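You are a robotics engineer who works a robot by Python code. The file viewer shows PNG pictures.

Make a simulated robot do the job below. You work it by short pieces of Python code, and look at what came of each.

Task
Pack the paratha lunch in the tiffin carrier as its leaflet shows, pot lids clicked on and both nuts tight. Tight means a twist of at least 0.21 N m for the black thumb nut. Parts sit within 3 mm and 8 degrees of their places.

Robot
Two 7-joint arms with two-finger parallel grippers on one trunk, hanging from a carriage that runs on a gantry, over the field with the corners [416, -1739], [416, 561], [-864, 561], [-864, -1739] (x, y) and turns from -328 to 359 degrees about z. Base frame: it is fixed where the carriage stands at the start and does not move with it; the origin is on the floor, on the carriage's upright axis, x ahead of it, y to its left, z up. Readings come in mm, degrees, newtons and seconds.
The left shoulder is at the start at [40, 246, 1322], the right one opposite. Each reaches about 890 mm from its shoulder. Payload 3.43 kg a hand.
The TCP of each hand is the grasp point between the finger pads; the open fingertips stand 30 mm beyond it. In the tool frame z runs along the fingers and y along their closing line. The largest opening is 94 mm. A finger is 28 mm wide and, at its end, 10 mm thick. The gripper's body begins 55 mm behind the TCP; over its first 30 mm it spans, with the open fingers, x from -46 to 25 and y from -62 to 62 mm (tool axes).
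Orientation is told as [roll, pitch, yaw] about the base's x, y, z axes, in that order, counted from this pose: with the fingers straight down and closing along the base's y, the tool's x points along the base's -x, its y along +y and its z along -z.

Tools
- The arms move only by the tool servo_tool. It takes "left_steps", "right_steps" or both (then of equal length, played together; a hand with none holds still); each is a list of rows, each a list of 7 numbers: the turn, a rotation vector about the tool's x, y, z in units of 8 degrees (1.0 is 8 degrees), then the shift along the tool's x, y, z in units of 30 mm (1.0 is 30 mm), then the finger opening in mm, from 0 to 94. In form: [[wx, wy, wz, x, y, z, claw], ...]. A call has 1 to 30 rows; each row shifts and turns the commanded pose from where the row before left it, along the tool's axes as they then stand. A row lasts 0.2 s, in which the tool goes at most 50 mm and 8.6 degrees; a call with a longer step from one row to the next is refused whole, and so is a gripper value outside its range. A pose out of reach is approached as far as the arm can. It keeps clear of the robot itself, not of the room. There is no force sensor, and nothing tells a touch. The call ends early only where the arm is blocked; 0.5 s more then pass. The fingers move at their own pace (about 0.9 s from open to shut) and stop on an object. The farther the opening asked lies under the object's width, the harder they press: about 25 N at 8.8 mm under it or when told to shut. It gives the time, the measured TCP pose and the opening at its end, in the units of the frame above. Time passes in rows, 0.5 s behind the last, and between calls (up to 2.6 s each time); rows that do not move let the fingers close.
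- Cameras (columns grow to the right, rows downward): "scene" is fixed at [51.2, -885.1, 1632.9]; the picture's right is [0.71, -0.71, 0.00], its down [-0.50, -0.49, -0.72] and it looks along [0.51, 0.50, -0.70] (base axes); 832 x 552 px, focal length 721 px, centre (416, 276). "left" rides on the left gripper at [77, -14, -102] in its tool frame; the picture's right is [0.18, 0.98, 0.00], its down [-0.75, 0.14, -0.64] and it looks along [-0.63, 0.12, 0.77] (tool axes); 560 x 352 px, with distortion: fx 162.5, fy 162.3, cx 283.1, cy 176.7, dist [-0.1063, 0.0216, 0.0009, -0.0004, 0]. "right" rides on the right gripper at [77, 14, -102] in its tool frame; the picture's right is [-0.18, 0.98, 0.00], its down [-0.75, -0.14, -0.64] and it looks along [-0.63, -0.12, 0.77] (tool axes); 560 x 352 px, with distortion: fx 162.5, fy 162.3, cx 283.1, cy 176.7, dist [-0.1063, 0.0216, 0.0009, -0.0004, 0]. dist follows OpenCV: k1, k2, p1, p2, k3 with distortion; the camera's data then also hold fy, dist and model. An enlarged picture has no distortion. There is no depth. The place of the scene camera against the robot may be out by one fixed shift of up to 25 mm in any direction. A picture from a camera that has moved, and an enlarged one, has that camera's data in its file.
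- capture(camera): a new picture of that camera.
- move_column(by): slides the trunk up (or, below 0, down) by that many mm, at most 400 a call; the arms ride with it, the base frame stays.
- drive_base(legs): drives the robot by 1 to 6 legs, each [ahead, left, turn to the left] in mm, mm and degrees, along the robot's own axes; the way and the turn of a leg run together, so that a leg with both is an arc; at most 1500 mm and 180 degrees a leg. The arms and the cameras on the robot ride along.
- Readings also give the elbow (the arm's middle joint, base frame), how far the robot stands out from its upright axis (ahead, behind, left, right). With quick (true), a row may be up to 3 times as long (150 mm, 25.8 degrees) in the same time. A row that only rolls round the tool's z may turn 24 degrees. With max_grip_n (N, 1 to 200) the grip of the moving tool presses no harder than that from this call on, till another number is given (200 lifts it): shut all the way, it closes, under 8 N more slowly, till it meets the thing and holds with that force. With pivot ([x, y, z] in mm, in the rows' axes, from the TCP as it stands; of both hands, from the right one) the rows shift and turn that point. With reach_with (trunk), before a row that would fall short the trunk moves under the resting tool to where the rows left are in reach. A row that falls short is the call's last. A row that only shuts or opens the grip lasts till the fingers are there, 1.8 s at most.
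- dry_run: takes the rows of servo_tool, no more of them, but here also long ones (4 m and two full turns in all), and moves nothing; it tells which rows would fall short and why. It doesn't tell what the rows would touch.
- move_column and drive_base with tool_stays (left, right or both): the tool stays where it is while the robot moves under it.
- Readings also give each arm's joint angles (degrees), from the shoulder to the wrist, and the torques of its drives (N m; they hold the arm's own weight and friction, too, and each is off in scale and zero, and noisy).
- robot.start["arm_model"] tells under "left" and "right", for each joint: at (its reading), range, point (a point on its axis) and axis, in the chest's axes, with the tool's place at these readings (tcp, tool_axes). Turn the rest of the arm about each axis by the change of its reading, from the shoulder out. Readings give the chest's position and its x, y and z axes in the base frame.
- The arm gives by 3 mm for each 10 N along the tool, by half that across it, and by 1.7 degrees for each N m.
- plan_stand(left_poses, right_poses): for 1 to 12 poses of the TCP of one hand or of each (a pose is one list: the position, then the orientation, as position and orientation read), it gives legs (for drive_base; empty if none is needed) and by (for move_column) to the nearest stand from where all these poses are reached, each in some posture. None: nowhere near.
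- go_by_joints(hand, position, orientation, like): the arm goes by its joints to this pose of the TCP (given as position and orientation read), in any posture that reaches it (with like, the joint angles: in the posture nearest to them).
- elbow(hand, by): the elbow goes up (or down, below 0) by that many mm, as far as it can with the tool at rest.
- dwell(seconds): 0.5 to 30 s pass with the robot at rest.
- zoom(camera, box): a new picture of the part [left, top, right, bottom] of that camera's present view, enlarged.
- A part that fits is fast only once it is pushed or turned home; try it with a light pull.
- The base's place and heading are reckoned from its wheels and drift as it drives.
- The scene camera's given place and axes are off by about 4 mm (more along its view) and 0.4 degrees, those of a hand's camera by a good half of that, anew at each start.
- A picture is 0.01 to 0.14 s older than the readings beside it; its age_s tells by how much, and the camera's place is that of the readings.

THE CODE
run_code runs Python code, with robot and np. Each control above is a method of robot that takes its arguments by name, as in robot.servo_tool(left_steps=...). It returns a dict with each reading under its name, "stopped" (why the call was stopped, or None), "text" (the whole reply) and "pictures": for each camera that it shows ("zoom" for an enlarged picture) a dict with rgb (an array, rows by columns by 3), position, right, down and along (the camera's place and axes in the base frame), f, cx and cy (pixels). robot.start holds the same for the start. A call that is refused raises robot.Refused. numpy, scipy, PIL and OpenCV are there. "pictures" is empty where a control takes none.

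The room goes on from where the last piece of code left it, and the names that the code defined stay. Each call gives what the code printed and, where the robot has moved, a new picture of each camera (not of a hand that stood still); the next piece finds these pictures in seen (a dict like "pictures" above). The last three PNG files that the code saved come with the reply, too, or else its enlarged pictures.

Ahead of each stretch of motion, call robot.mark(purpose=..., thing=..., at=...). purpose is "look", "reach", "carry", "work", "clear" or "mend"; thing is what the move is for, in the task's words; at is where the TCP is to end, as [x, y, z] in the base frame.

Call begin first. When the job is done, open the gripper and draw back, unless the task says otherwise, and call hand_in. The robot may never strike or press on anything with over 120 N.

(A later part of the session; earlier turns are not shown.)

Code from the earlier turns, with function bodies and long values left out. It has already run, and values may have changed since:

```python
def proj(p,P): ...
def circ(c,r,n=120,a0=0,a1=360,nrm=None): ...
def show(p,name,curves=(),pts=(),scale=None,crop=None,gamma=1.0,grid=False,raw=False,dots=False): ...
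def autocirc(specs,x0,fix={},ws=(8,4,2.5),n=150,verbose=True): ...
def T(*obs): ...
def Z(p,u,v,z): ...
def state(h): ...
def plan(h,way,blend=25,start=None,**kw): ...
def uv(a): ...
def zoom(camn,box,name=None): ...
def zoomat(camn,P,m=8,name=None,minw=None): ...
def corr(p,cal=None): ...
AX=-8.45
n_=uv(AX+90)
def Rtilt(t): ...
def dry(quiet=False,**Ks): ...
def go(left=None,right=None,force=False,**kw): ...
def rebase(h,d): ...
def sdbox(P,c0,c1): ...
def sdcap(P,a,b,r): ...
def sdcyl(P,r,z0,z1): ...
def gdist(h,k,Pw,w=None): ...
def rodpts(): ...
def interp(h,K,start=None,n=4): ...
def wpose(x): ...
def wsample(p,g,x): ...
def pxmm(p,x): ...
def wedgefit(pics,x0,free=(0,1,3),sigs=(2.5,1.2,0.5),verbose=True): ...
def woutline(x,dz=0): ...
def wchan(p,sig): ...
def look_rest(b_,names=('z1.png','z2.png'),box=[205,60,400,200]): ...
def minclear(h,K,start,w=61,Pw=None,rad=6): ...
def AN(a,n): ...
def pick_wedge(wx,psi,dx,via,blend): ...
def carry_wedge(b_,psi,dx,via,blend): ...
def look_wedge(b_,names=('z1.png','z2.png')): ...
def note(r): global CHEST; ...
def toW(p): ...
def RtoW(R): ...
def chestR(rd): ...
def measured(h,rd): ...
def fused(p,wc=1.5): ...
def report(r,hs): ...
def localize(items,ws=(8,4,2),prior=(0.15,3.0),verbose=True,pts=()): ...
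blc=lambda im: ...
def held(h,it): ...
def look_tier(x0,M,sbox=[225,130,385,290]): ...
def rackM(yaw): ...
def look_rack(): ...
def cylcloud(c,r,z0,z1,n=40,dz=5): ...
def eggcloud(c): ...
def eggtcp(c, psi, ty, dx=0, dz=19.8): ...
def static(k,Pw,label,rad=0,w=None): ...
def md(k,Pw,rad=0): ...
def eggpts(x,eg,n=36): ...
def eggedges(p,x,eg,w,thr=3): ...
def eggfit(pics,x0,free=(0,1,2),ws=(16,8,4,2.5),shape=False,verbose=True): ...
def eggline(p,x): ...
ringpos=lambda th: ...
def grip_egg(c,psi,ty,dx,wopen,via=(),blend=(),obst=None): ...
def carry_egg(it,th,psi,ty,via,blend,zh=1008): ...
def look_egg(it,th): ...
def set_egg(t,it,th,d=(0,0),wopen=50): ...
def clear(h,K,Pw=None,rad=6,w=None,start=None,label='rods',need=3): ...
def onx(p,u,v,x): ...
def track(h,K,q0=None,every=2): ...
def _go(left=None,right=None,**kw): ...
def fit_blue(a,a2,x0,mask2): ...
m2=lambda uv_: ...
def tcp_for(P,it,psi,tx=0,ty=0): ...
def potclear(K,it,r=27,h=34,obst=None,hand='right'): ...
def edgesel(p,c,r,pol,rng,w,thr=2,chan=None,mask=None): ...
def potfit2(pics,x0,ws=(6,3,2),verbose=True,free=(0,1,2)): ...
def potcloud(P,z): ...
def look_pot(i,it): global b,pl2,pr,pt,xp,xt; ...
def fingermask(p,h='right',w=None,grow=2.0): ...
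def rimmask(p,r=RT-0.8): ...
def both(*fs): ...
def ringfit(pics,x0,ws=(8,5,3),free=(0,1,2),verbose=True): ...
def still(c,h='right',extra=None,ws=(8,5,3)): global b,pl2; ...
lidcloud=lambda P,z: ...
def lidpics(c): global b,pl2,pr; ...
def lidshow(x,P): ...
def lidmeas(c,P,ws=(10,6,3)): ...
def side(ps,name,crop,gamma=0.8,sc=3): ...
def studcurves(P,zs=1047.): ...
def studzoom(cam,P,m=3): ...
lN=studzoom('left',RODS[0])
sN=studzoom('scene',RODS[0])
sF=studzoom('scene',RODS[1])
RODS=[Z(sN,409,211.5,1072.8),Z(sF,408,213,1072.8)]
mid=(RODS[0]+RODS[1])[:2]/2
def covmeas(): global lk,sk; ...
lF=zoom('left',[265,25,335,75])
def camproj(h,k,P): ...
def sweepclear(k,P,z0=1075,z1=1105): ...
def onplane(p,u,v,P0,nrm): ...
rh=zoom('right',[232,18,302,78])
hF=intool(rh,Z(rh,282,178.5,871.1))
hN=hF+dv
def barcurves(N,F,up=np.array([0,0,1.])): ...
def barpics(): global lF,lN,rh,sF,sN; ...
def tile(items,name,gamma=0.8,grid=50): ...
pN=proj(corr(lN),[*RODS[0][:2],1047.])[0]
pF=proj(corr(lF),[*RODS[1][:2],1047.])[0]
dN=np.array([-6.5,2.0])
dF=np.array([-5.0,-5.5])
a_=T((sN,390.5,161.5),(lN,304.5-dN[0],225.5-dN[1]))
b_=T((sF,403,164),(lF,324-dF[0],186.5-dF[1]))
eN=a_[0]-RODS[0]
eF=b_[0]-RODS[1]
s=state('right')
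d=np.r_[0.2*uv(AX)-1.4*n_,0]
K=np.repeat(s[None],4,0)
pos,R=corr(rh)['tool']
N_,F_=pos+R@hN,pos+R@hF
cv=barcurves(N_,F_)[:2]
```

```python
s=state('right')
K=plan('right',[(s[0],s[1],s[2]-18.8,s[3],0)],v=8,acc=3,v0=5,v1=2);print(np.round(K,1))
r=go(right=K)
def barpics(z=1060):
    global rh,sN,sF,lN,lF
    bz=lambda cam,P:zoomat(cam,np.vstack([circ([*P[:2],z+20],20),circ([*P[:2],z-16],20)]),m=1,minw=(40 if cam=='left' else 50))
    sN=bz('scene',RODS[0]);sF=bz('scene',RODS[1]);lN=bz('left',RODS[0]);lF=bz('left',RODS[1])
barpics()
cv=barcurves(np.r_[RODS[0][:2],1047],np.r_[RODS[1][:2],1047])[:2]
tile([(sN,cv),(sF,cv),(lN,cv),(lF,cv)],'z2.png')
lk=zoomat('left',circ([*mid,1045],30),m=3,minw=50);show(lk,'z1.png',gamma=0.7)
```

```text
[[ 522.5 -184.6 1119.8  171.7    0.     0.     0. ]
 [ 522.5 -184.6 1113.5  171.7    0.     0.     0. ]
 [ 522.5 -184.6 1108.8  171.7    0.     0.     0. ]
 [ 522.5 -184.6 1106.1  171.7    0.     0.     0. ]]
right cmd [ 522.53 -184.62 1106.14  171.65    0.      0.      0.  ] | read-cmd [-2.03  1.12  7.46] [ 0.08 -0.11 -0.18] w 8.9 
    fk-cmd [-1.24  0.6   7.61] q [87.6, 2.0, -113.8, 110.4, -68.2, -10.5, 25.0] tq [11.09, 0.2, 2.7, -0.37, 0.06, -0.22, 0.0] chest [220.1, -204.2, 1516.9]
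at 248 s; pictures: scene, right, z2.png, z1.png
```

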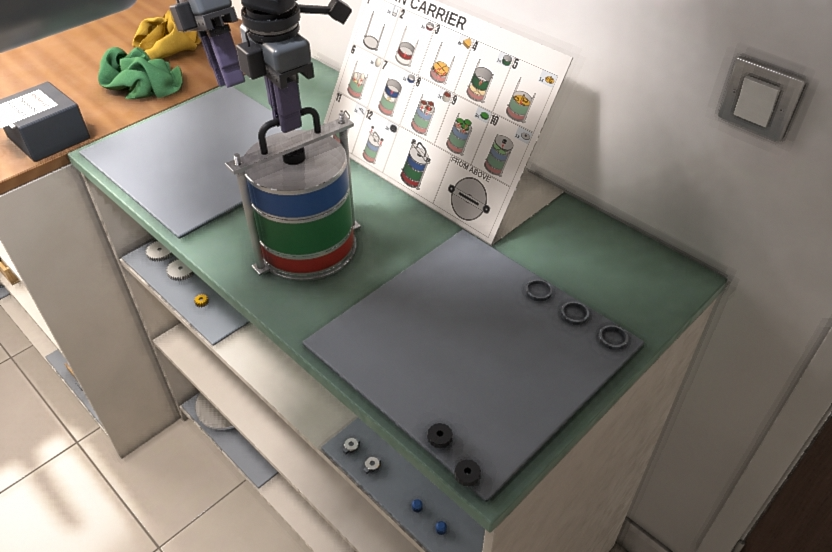

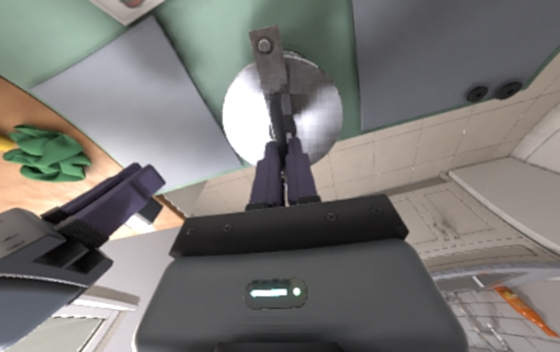

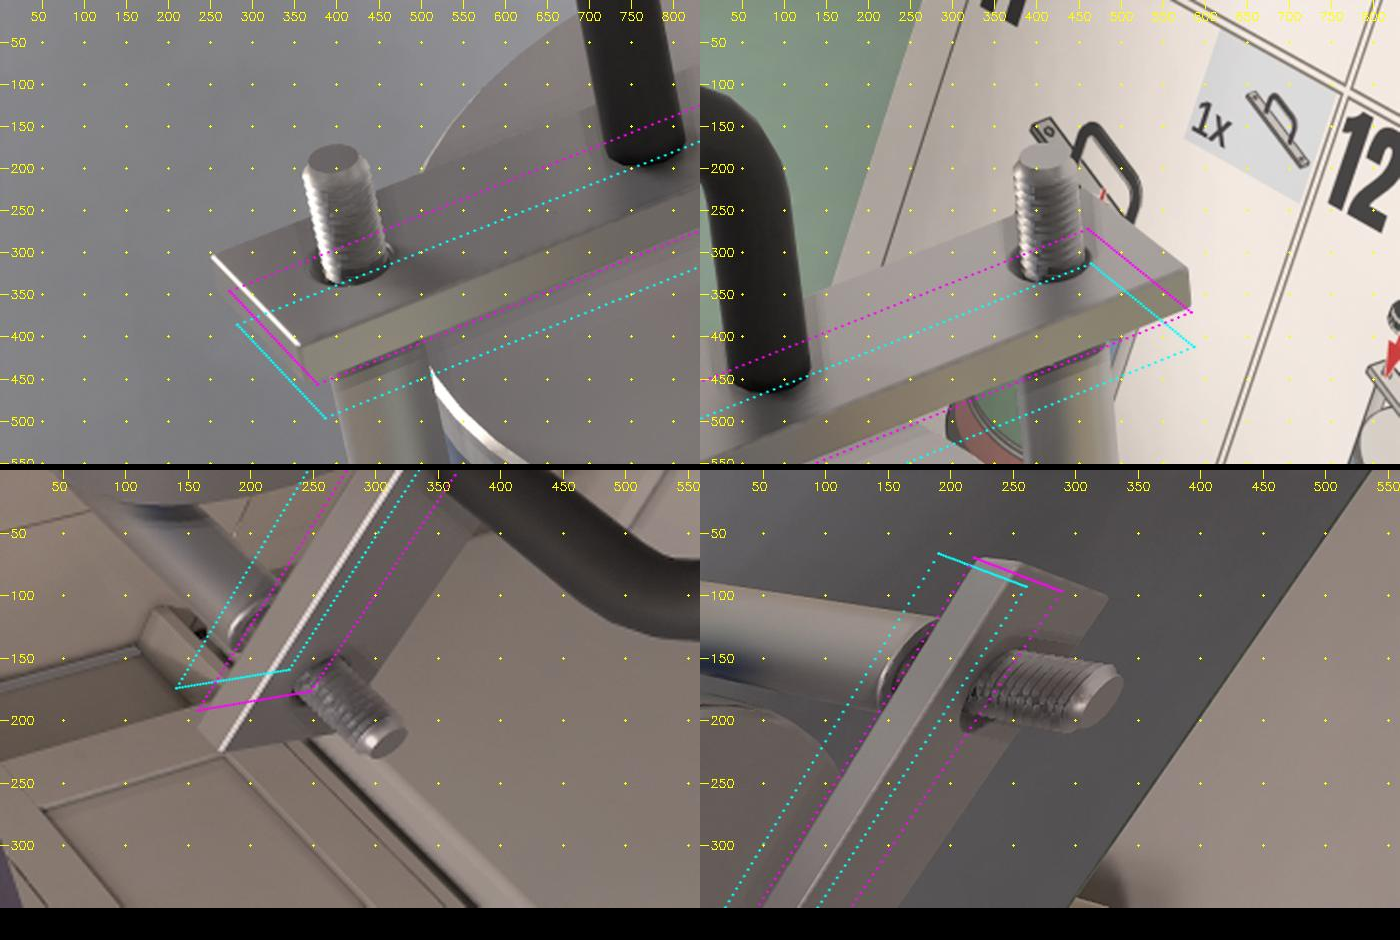

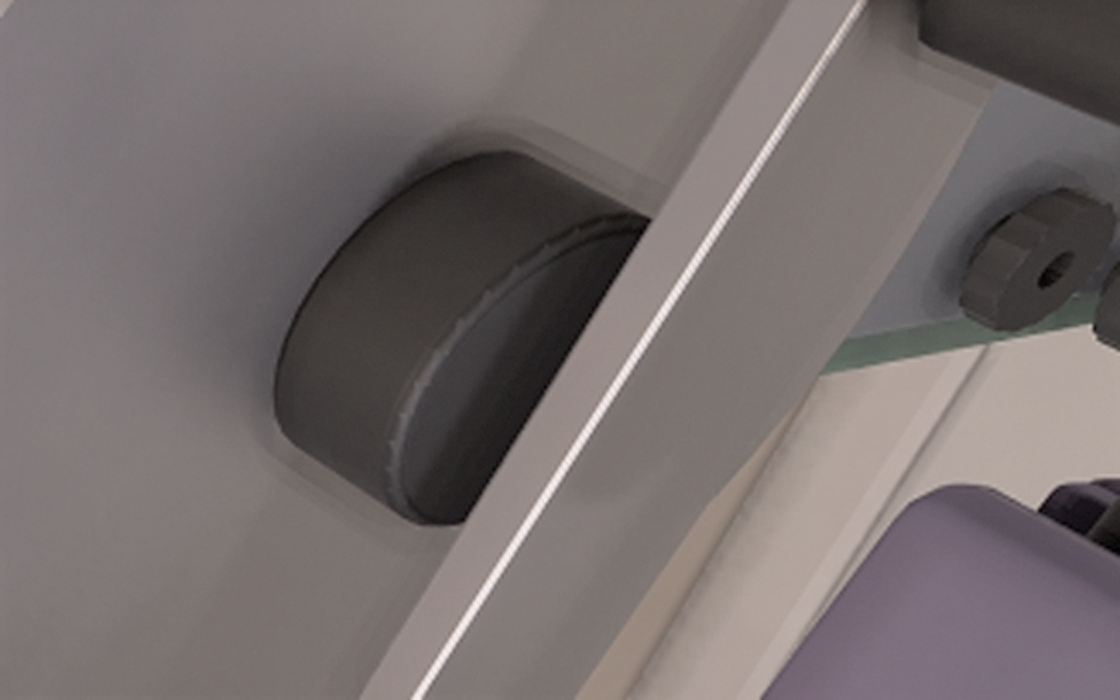

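```python
rh=zoom('right',[245,27,285,67]);show(rh,'z1.png',grid=50,gamma=0.8)
sN2=zoomat('scene',circ([*RODS[0][:2],1060],12),m=1,minw=30);sF2=zoomat('scene',circ([*RODS[1][:2],1060],12),m=1,minw=30)
lN2=zoomat('left',circ([*RODS[0][:2],1054],14),m=1,minw=26);lF2=zoomat('left',circ([*RODS[1][:2],1054],14),m=1,minw=30)
cv=[circ([*R_[:2],1058],5.1,40) for R_ in RODS]
tile([(sN2,cv),(sF2,cv),(lN2,[]),(lF2,[])],'z2.png')
lf=zoom('scene',[352,122,440,195]);show(lf,'z3.png')
```

```text
at 248 s; pictures: z1.png, z2.png, z3.png
```

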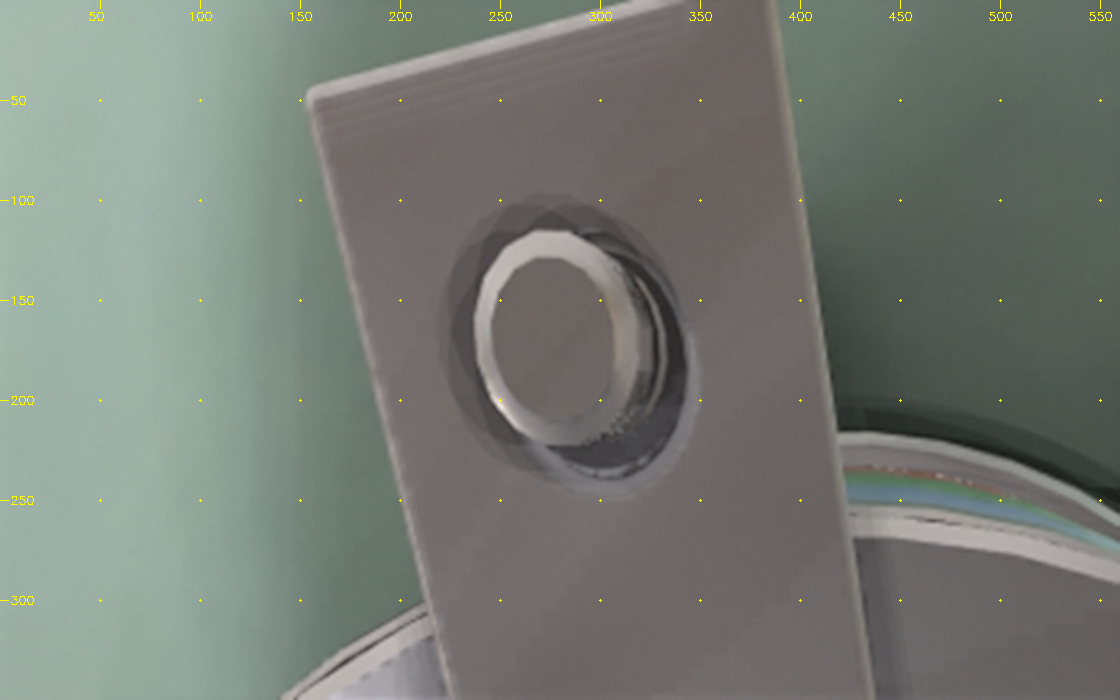

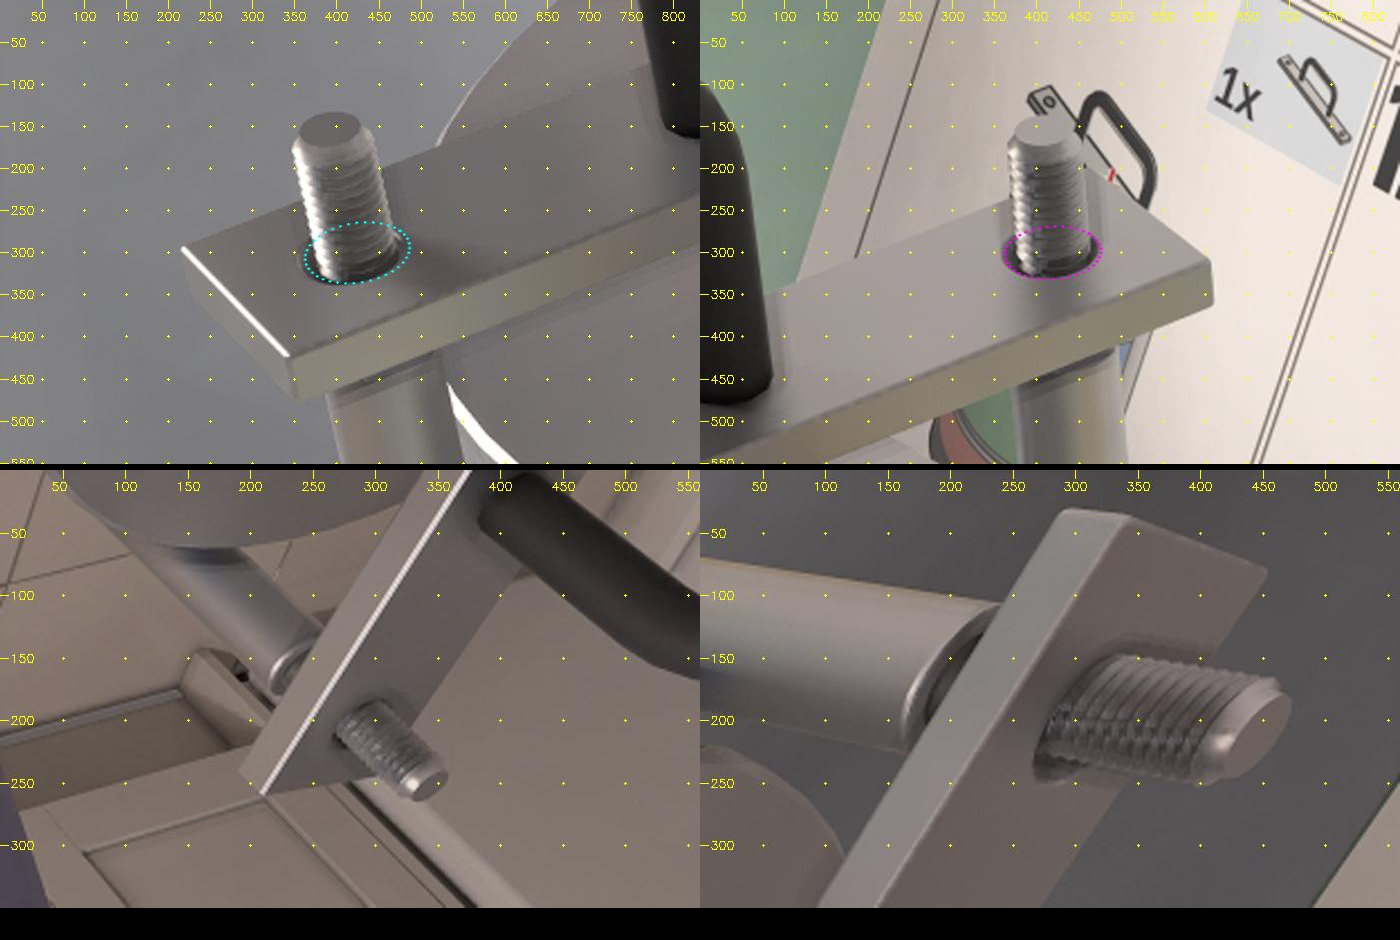

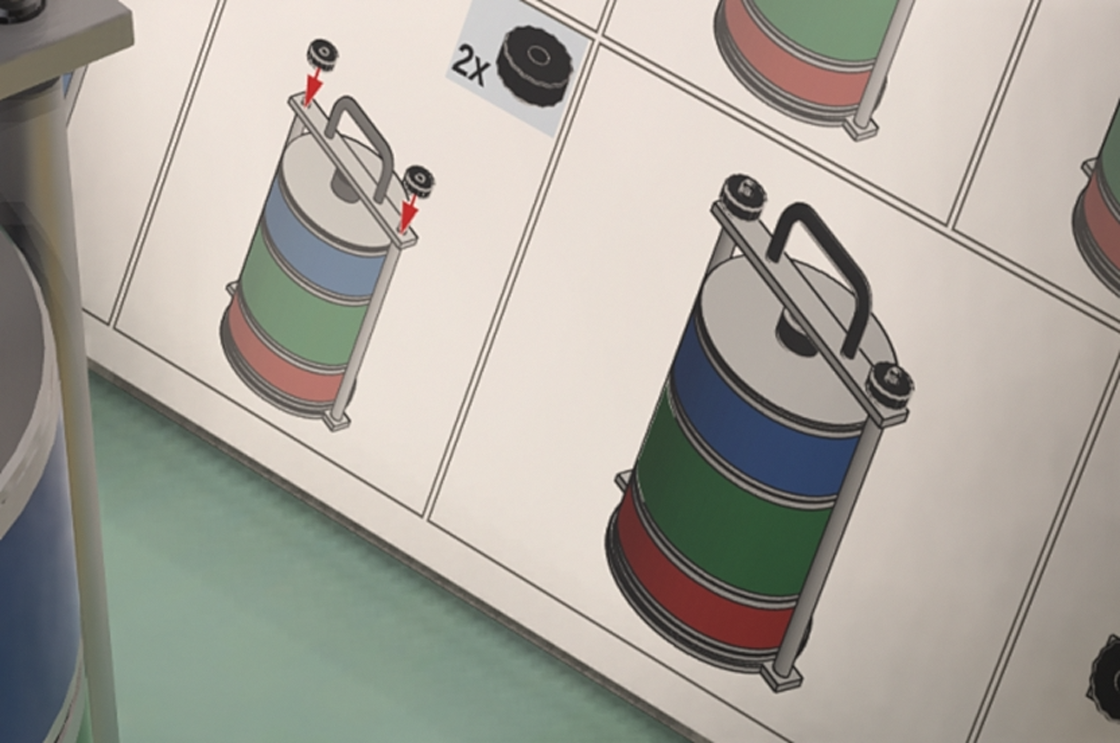

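```python
tip=Z(rh,276,169,1072.8);print('tip',tip)
# put the hand where it sees the tip, then draw the hole for several offsets
off=tip-RODS[1]
xh_=autocirc([(rh,dict(pol=1,thr=2,rng=[(150,330)]))],[tip[0]-0.4,tip[1],1058,4.7],fix={2:1058},ws=(6,4,2))
print((xh_[:2]-tip[:2])@uv(AX),(xh_[:2]-tip[:2])@n_)
show(rh,'z1.png',[circ(tip,3.0),circ([*tip[:2],1058],4.0),circ([*tip[:2],1058],4.7),circ(xh_[:3],xh_[3]),circ([*tip[:2],1052.5],4.0)],dots=True,grid=25,gamma=0.8,crop=(200,80,400,270))
```

```text
tip [ 605.3  -196.97 1072.8 ]
[ 604.32 -197.89 1058.      4.27] [(63, 0.44)]
-0.8363549007869152 -1.056242375793001
at 248 s; pictures: z1.png
```

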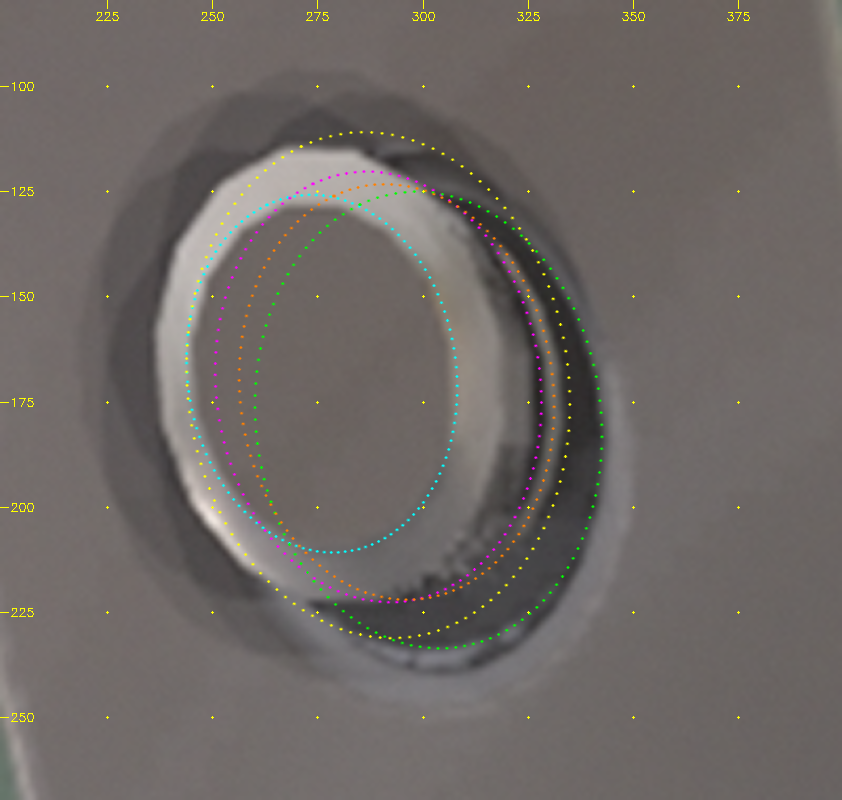

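```python
s=state('right');d=np.r_[0.65*uv(AX)+0.7*n_,0]
K=np.repeat(s[None],2,0);K[:,:3]+=[[0,0,5.5]+0.5*d,[0,0,7.5]+d]
robot.mark(purpose='mend',thing='handle bar',at=[float(s[0]),float(s[1]),1106.5])
r=go(right=K)
def holeview():
    global rh,sN2,sF2,lN2,lF2
    rh=zoom('right',[245,27,285,67])
    sN2=zoomat('scene',circ([*RODS[0][:2],1060],12),m=1,minw=30);sF2=zoomat('scene',circ([*RODS[1][:2],1060],12),m=1,minw=30)
    lN2=zoomat('left',circ([*RODS[0][:2],1054],14),m=1,minw=26);lF2=zoomat('left',circ([*RODS[1][:2],1054],14),m=1,minw=30)
    show(rh,'z1.png',grid=25,gamma=0.8,crop=(200,80,400,270));tile([(sN2,cv),(sF2,cv),(lN2,[]),(lF2,[])],'z2.png')
holeview()
```

```text
right cmd [ 523.28 -184.02 1113.64  171.65    0.      0.      0.  ] | read-cmd [-2.78  0.42  0.36] [-0.03 -0.2  -0.18] w 8.9 
    fk-cmd [0.05 0.54 0.89] q [87.8, 2.0, -113.7, 110.4, -68.4, -10.4, 25.2] tq [15.77, 0.15, 7.13, 0.5, -0.16, 0.11, -0.04] chest [220.9, -203.4, 1516.4]
at 248 s; pictures: scene, z1.png, z2.png
```

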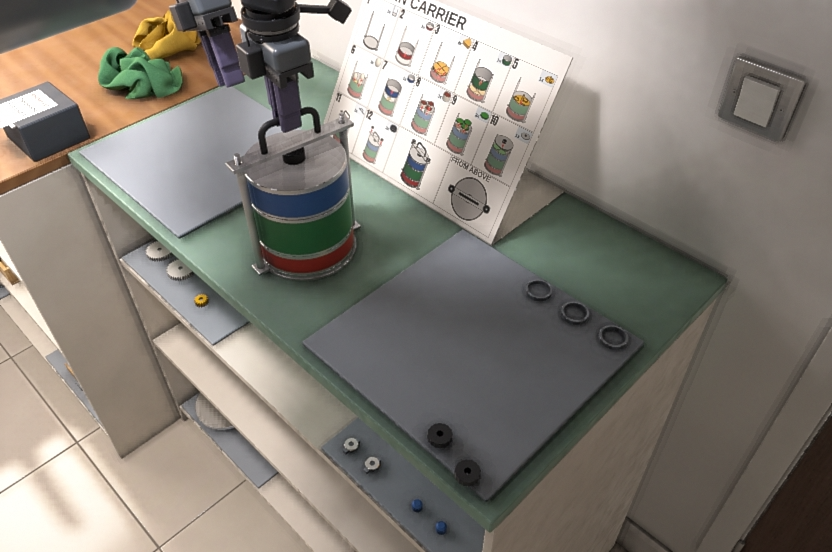

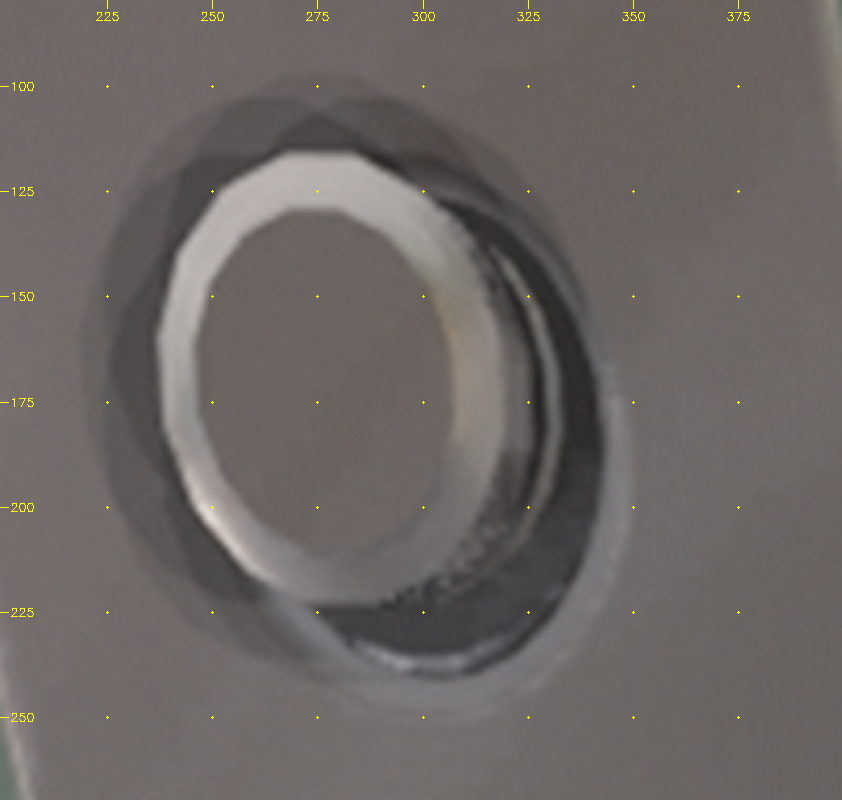

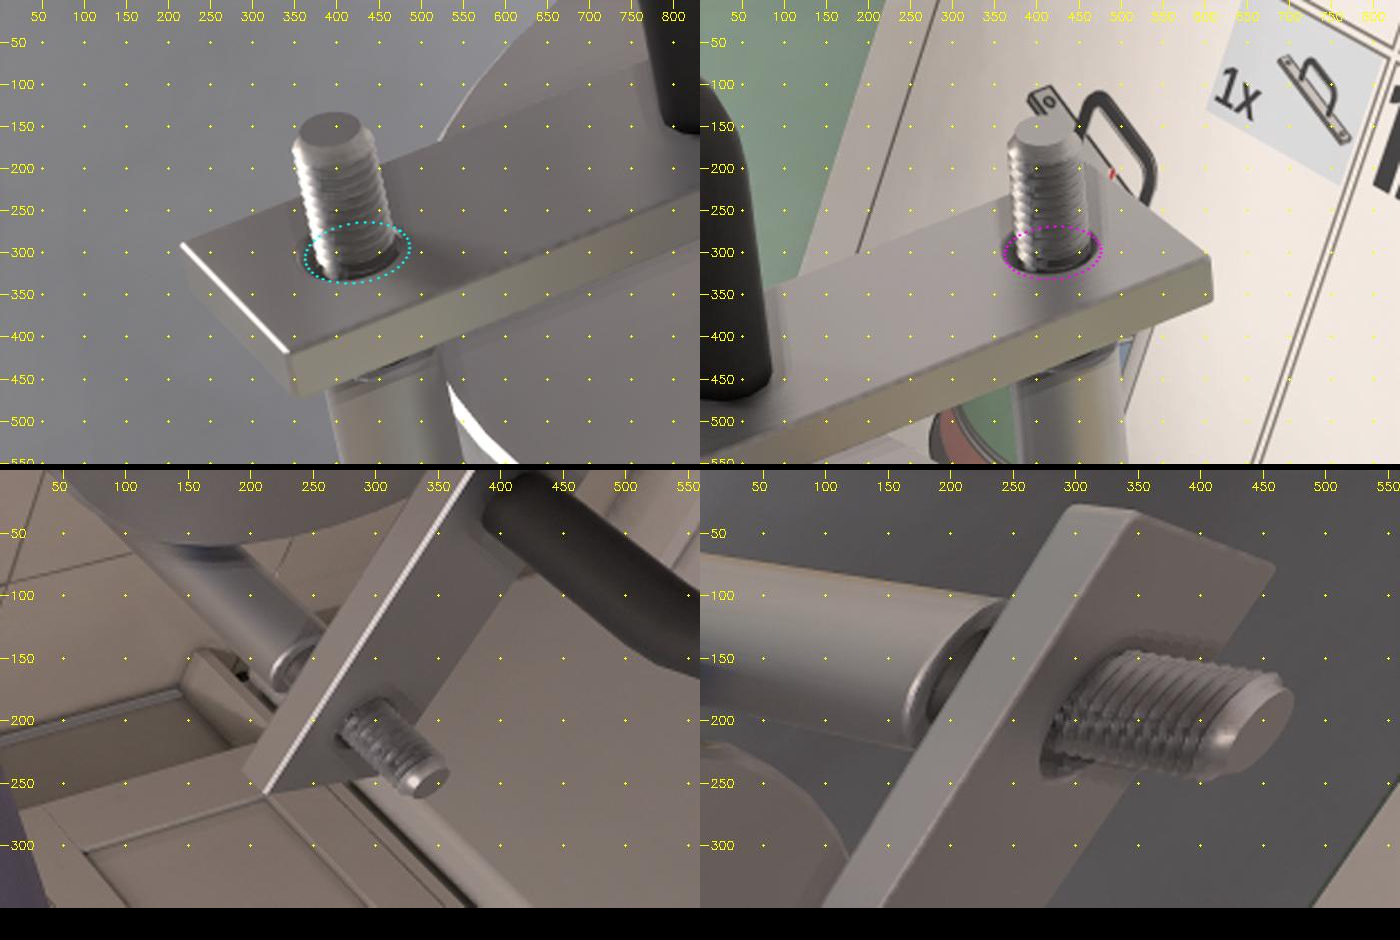

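```python
s=state('right');d=np.r_[0.8*uv(AX)+0.7*n_,0.3]
K=np.repeat(s[None],1,0);K[:,:3]+=d
r=go(right=K);holeview()
```

```text
right cmd [ 524.17 -183.44 1113.94  171.65    0.      0.      0.  ] | read-cmd [ 0.13 -0.06 -0.24] [-0.03 -0.2  -0.08] w 8.9 
    fk-cmd [ 1.12 -0.59  0.16] q [87.8, 2.1, -113.8, 110.1, -68.3, -10.3, 24.8] tq [15.57, 0.18, 7.21, 0.64, -0.01, 0.09, 0.01] chest [220.9, -203.4, 1516.7]
at 249 s; pictures: scene, z1.png, z2.png
```

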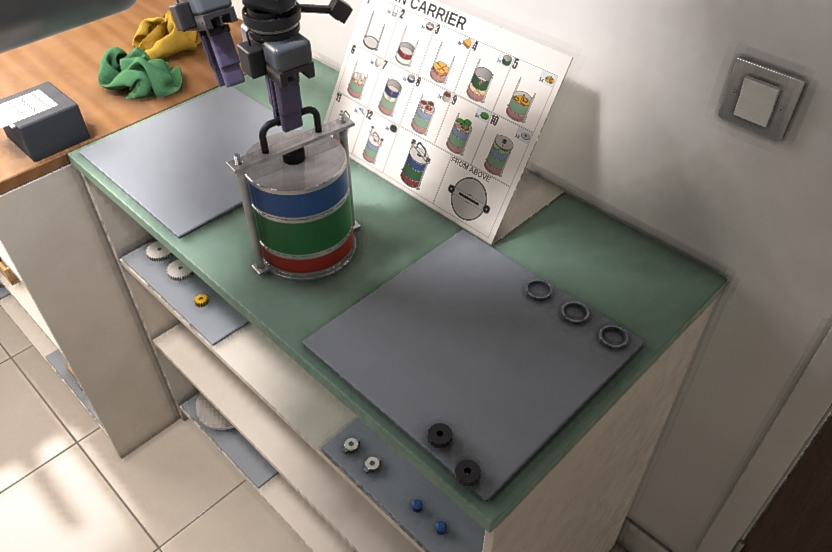

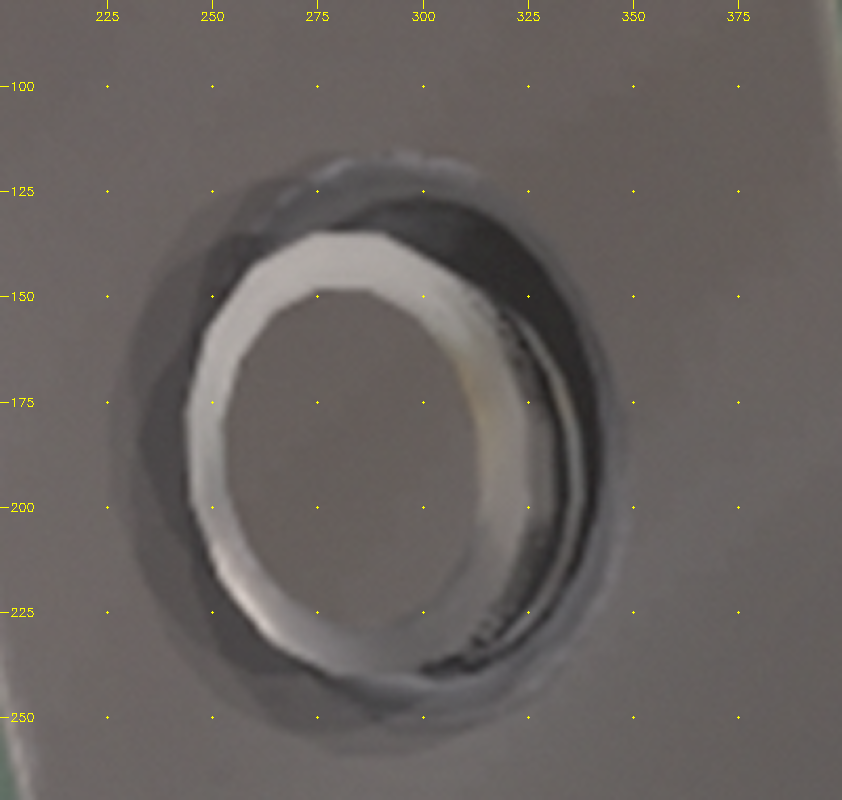

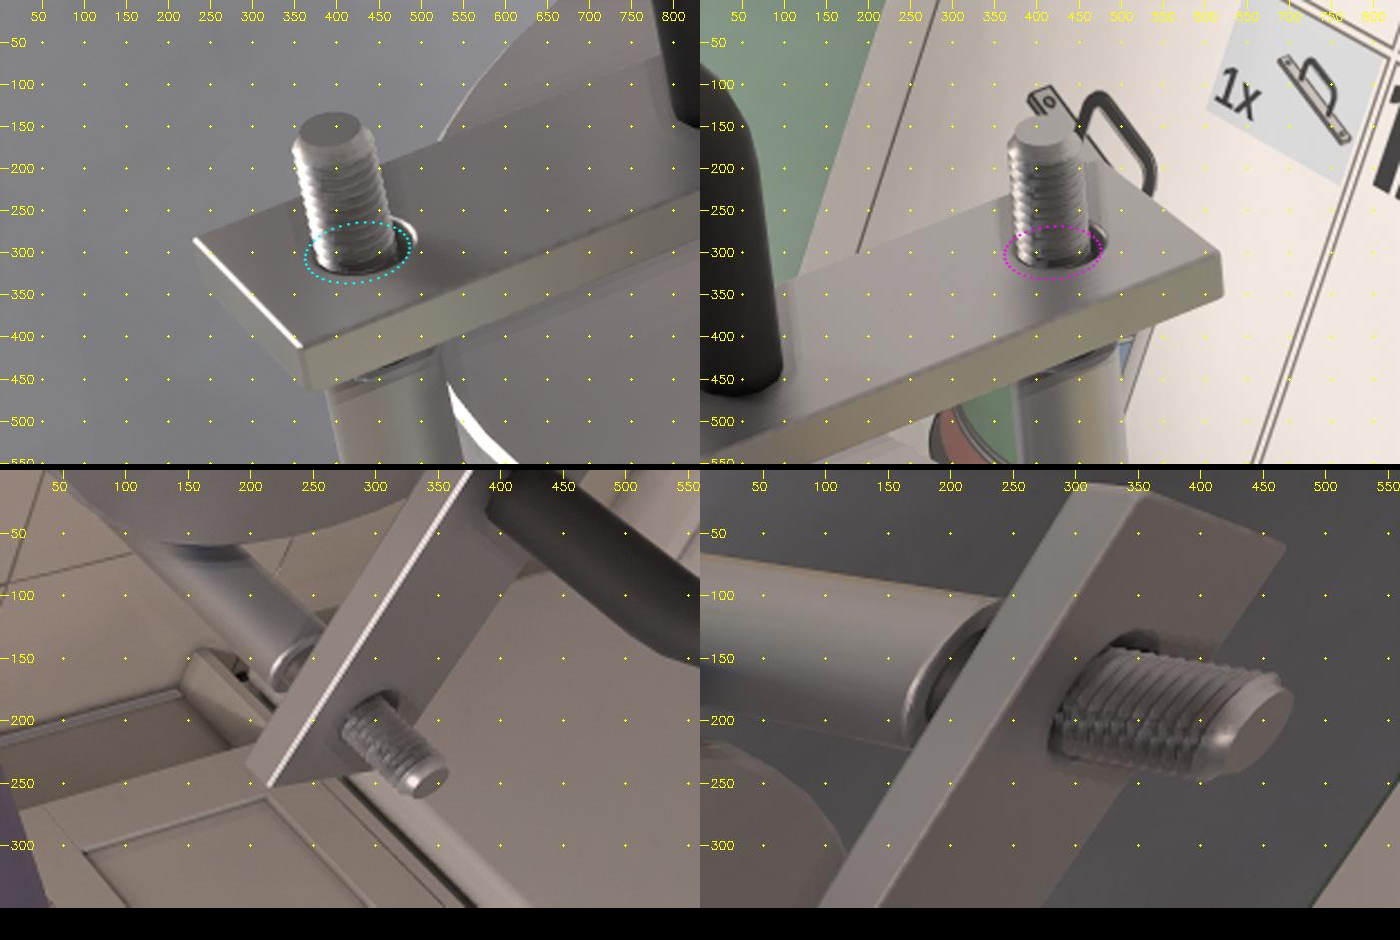

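```python
s=state('right')
K=np.repeat(s[None],5,0);K[:,:2]+=np.outer([-0.3,-0.5,-0.75,-1.0,-1.2],uv(AX))+0.15*n_;K[:,2]+=[-1.5,-2.5,-2.8,-3.0,-3.2]
r=go(right=K);holeview()
```

```text
right cmd [ 523.01 -183.12 1110.74  171.65    0.      0.      0.  ] | read-cmd [-1.61  0.32  0.96] [-0.14 -0.28 -0.08] w 8.9 
    fk-cmd [0.03 0.63 1.54] q [87.5, 1.7, -113.9, 110.0, -68.3, -10.6, 25.0] tq [15.16, -0.95, 7.32, 1.1, 0.08, 0.17, 0.06] chest [221.0, -203.5, 1516.7]
at 250 s; pictures: scene, z1.png, z2.png
```

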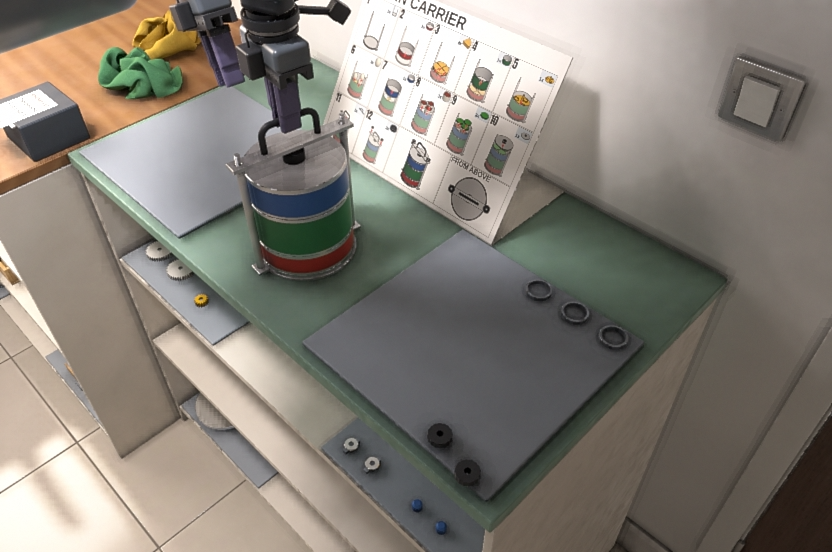

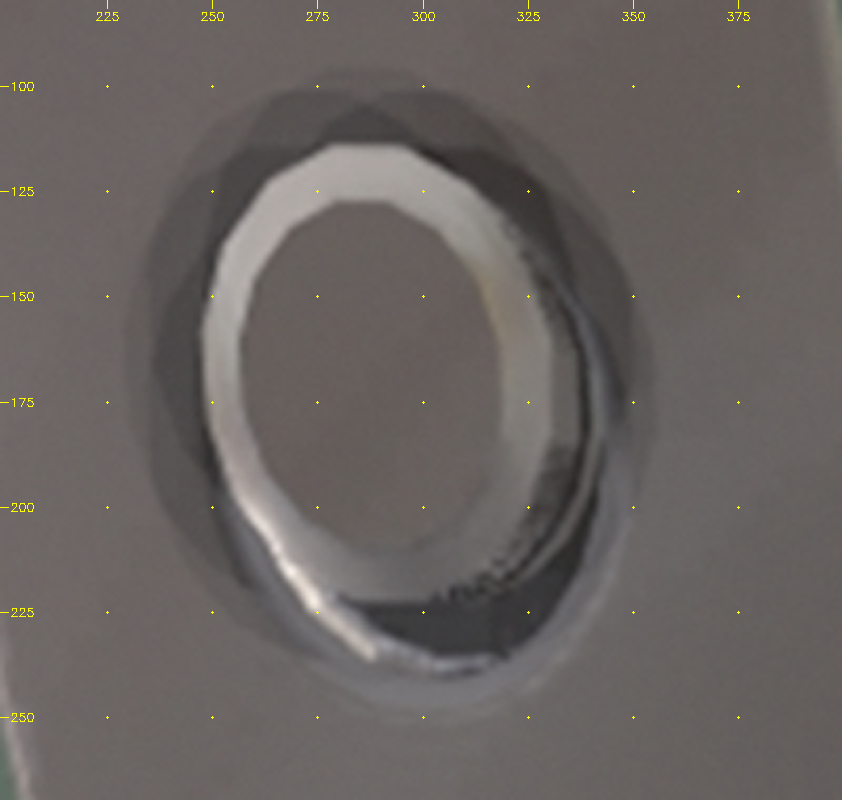

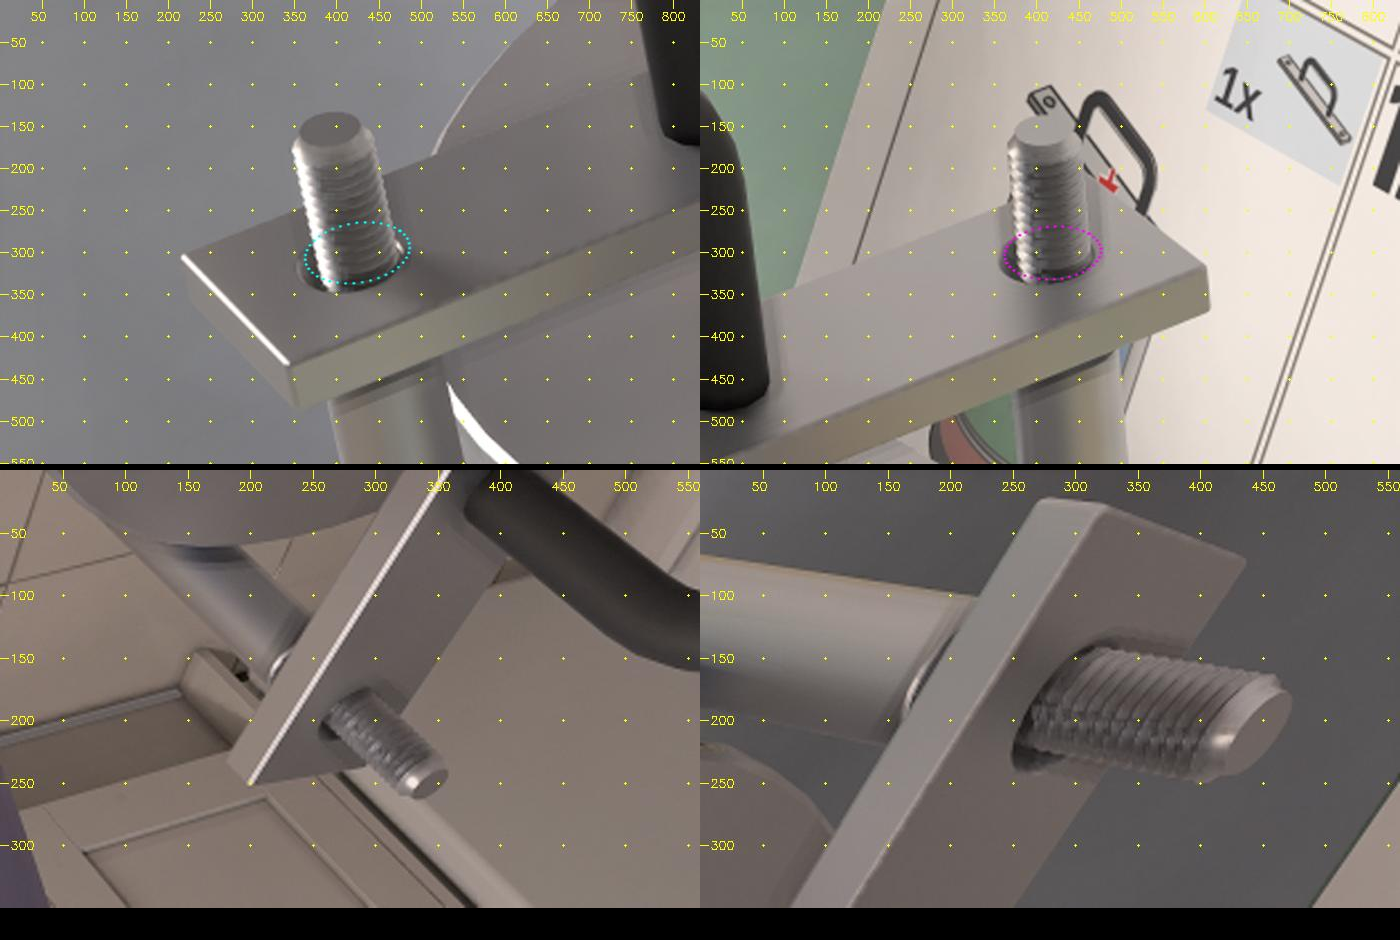

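```python
s=state('right')
K=np.repeat(s[None],3,0);K[:,:2]+=0.3*uv(AX);K[:,2]+=[-2.0,-4.0,-5.5]
robot.mark(purpose='carry',thing='handle bar',at=[float(s[0]),float(s[1]),1105.5])
r=go(right=K);barpics()
cv2_=barcurves(np.r_[RODS[0][:2],1047],np.r_[RODS[1][:2],1047])[:2]
tile([(sN,cv2_),(sF,cv2_),(lN,cv2_),(lF,cv2_)],'z2.png')
lk=zoomat('left',circ([*mid,1045],30),m=3,minw=50);show(lk,'z1.png',gamma=0.7)
```

```text
right cmd [ 523.31 -183.16 1105.24  171.65    0.      0.      0.  ] | read-cmd [-1.81  0.87  4.16] [-0.03 -0.2  -0.08] w 8.9 
    fk-cmd [0.34 0.49 2.45] q [87.0, 1.7, -114.3, 109.4, -67.9, -10.9, 24.5] tq [14.06, -0.84, 6.21, 0.04, -0.07, -0.09, -0.06] chest [220.9, -203.5, 1516.8]
at 251 s; pictures: scene, right, z2.png, z1.png
```

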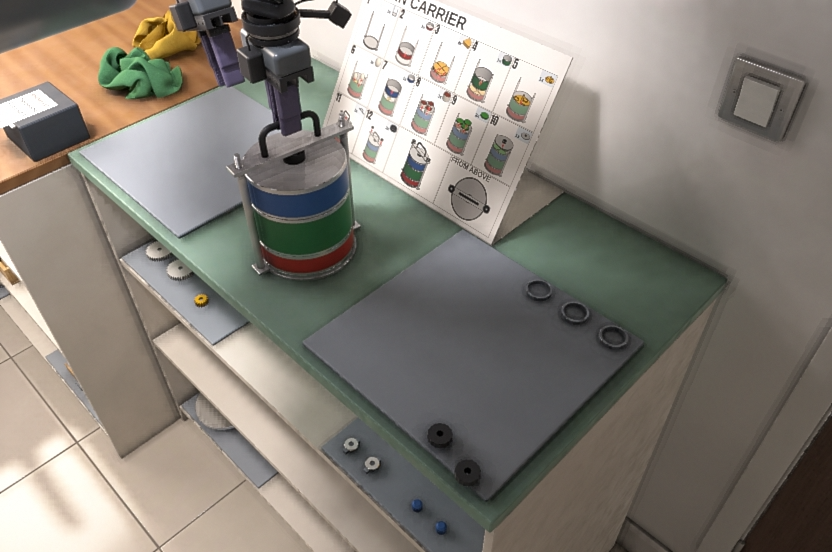

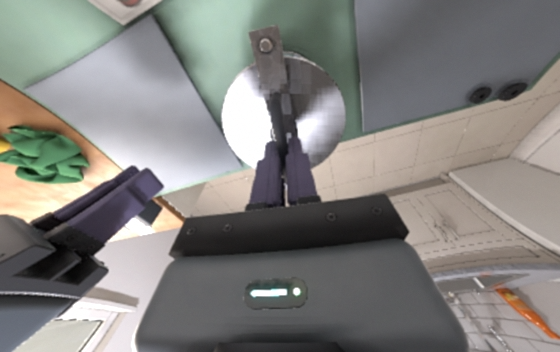

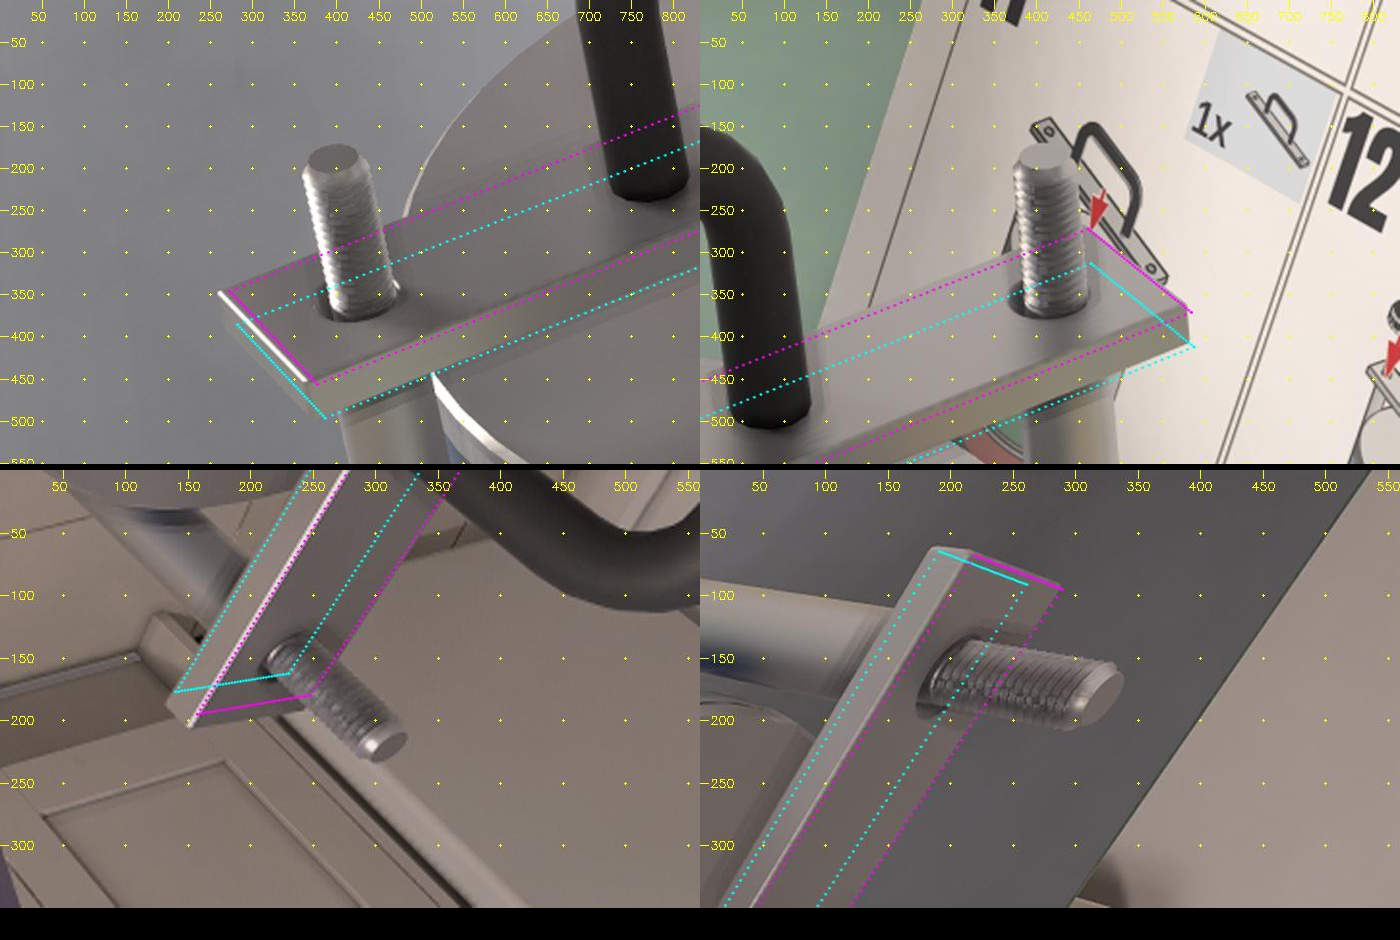

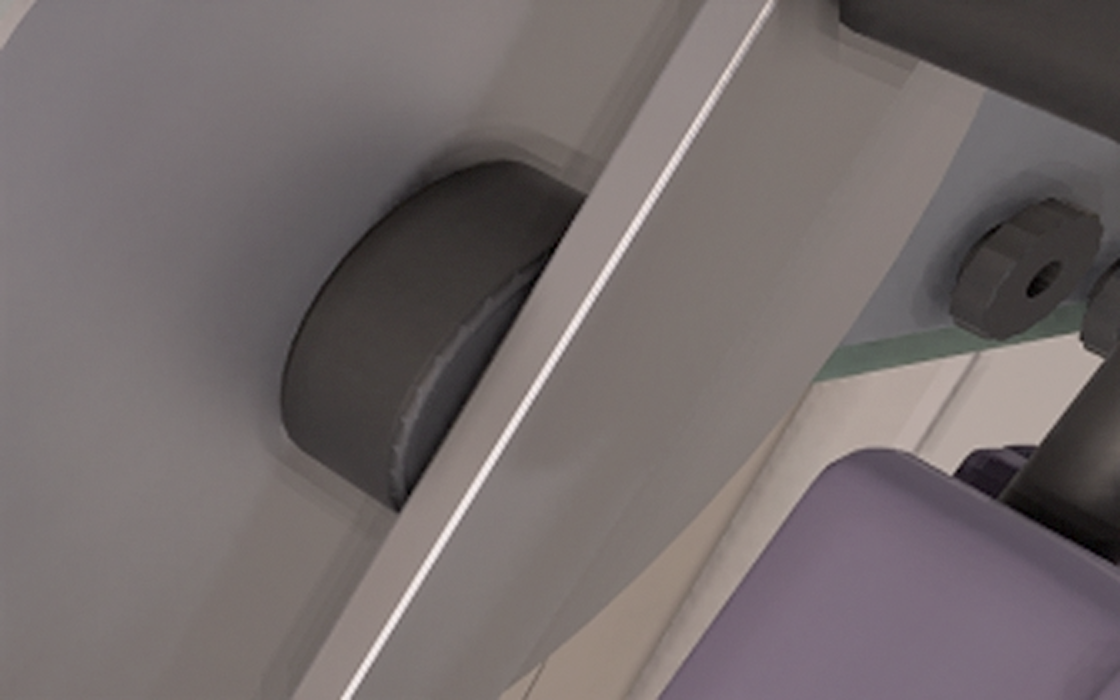

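```python
sU=zoom('scene',[415,415,495,492])
rU=zoom('right',[460,70,540,120]);show(rU,'z1.png',grid=50,gamma=0.5)
lU=zoomat('left',np.array([[411,-575,884],[397,-632,884],[411,-560,870],[397,-650,890]]),m=4,minw=30);show(lU,'z2.png',grid=50,gamma=0.5)
# nut height from the scene picture: hole centre, near top edge, near bottom edge
for nm,hc,tp,bt in [('nut1',(308,132),(310,206),(310,236)),('nut2',(506.5,399),(510,482),(512,512))]:
    for h_ in (10,11,12,13):
        c=Z(sU,*hc,871.1+h_);a_=Z(sU,*tp,871.1+h_);b_=Z(sU,*bt,871.1)
        print(nm,h_,c,np.linalg.norm((a_-c)[:2]).round(2),np.linalg.norm((b_-c)[:2]).round(2))
```

```text
nut1 10 [ 412.71 -573.9   881.1 ] 14.28 13.75
nut1 11 [ 412.22 -574.34  882.1 ] 14.27 13.1
nut1 12 [ 411.74 -574.78  883.1 ] 14.25 12.45
nut1 13 [ 411.25 -575.21  884.1 ] 14.23 11.8
nut2 10 [ 398.72 -631.01  881.1 ] 14.72 14.4
nut2 11 [ 398.26 -631.37  882.1 ] 14.7 13.82
nut2 12 [ 397.79 -631.72  883.1 ] 14.68 13.24
nut2 13 [ 397.33 -632.08  884.1 ] 14.66 12.66
at 251 s; pictures: z1.png, z2.png
```

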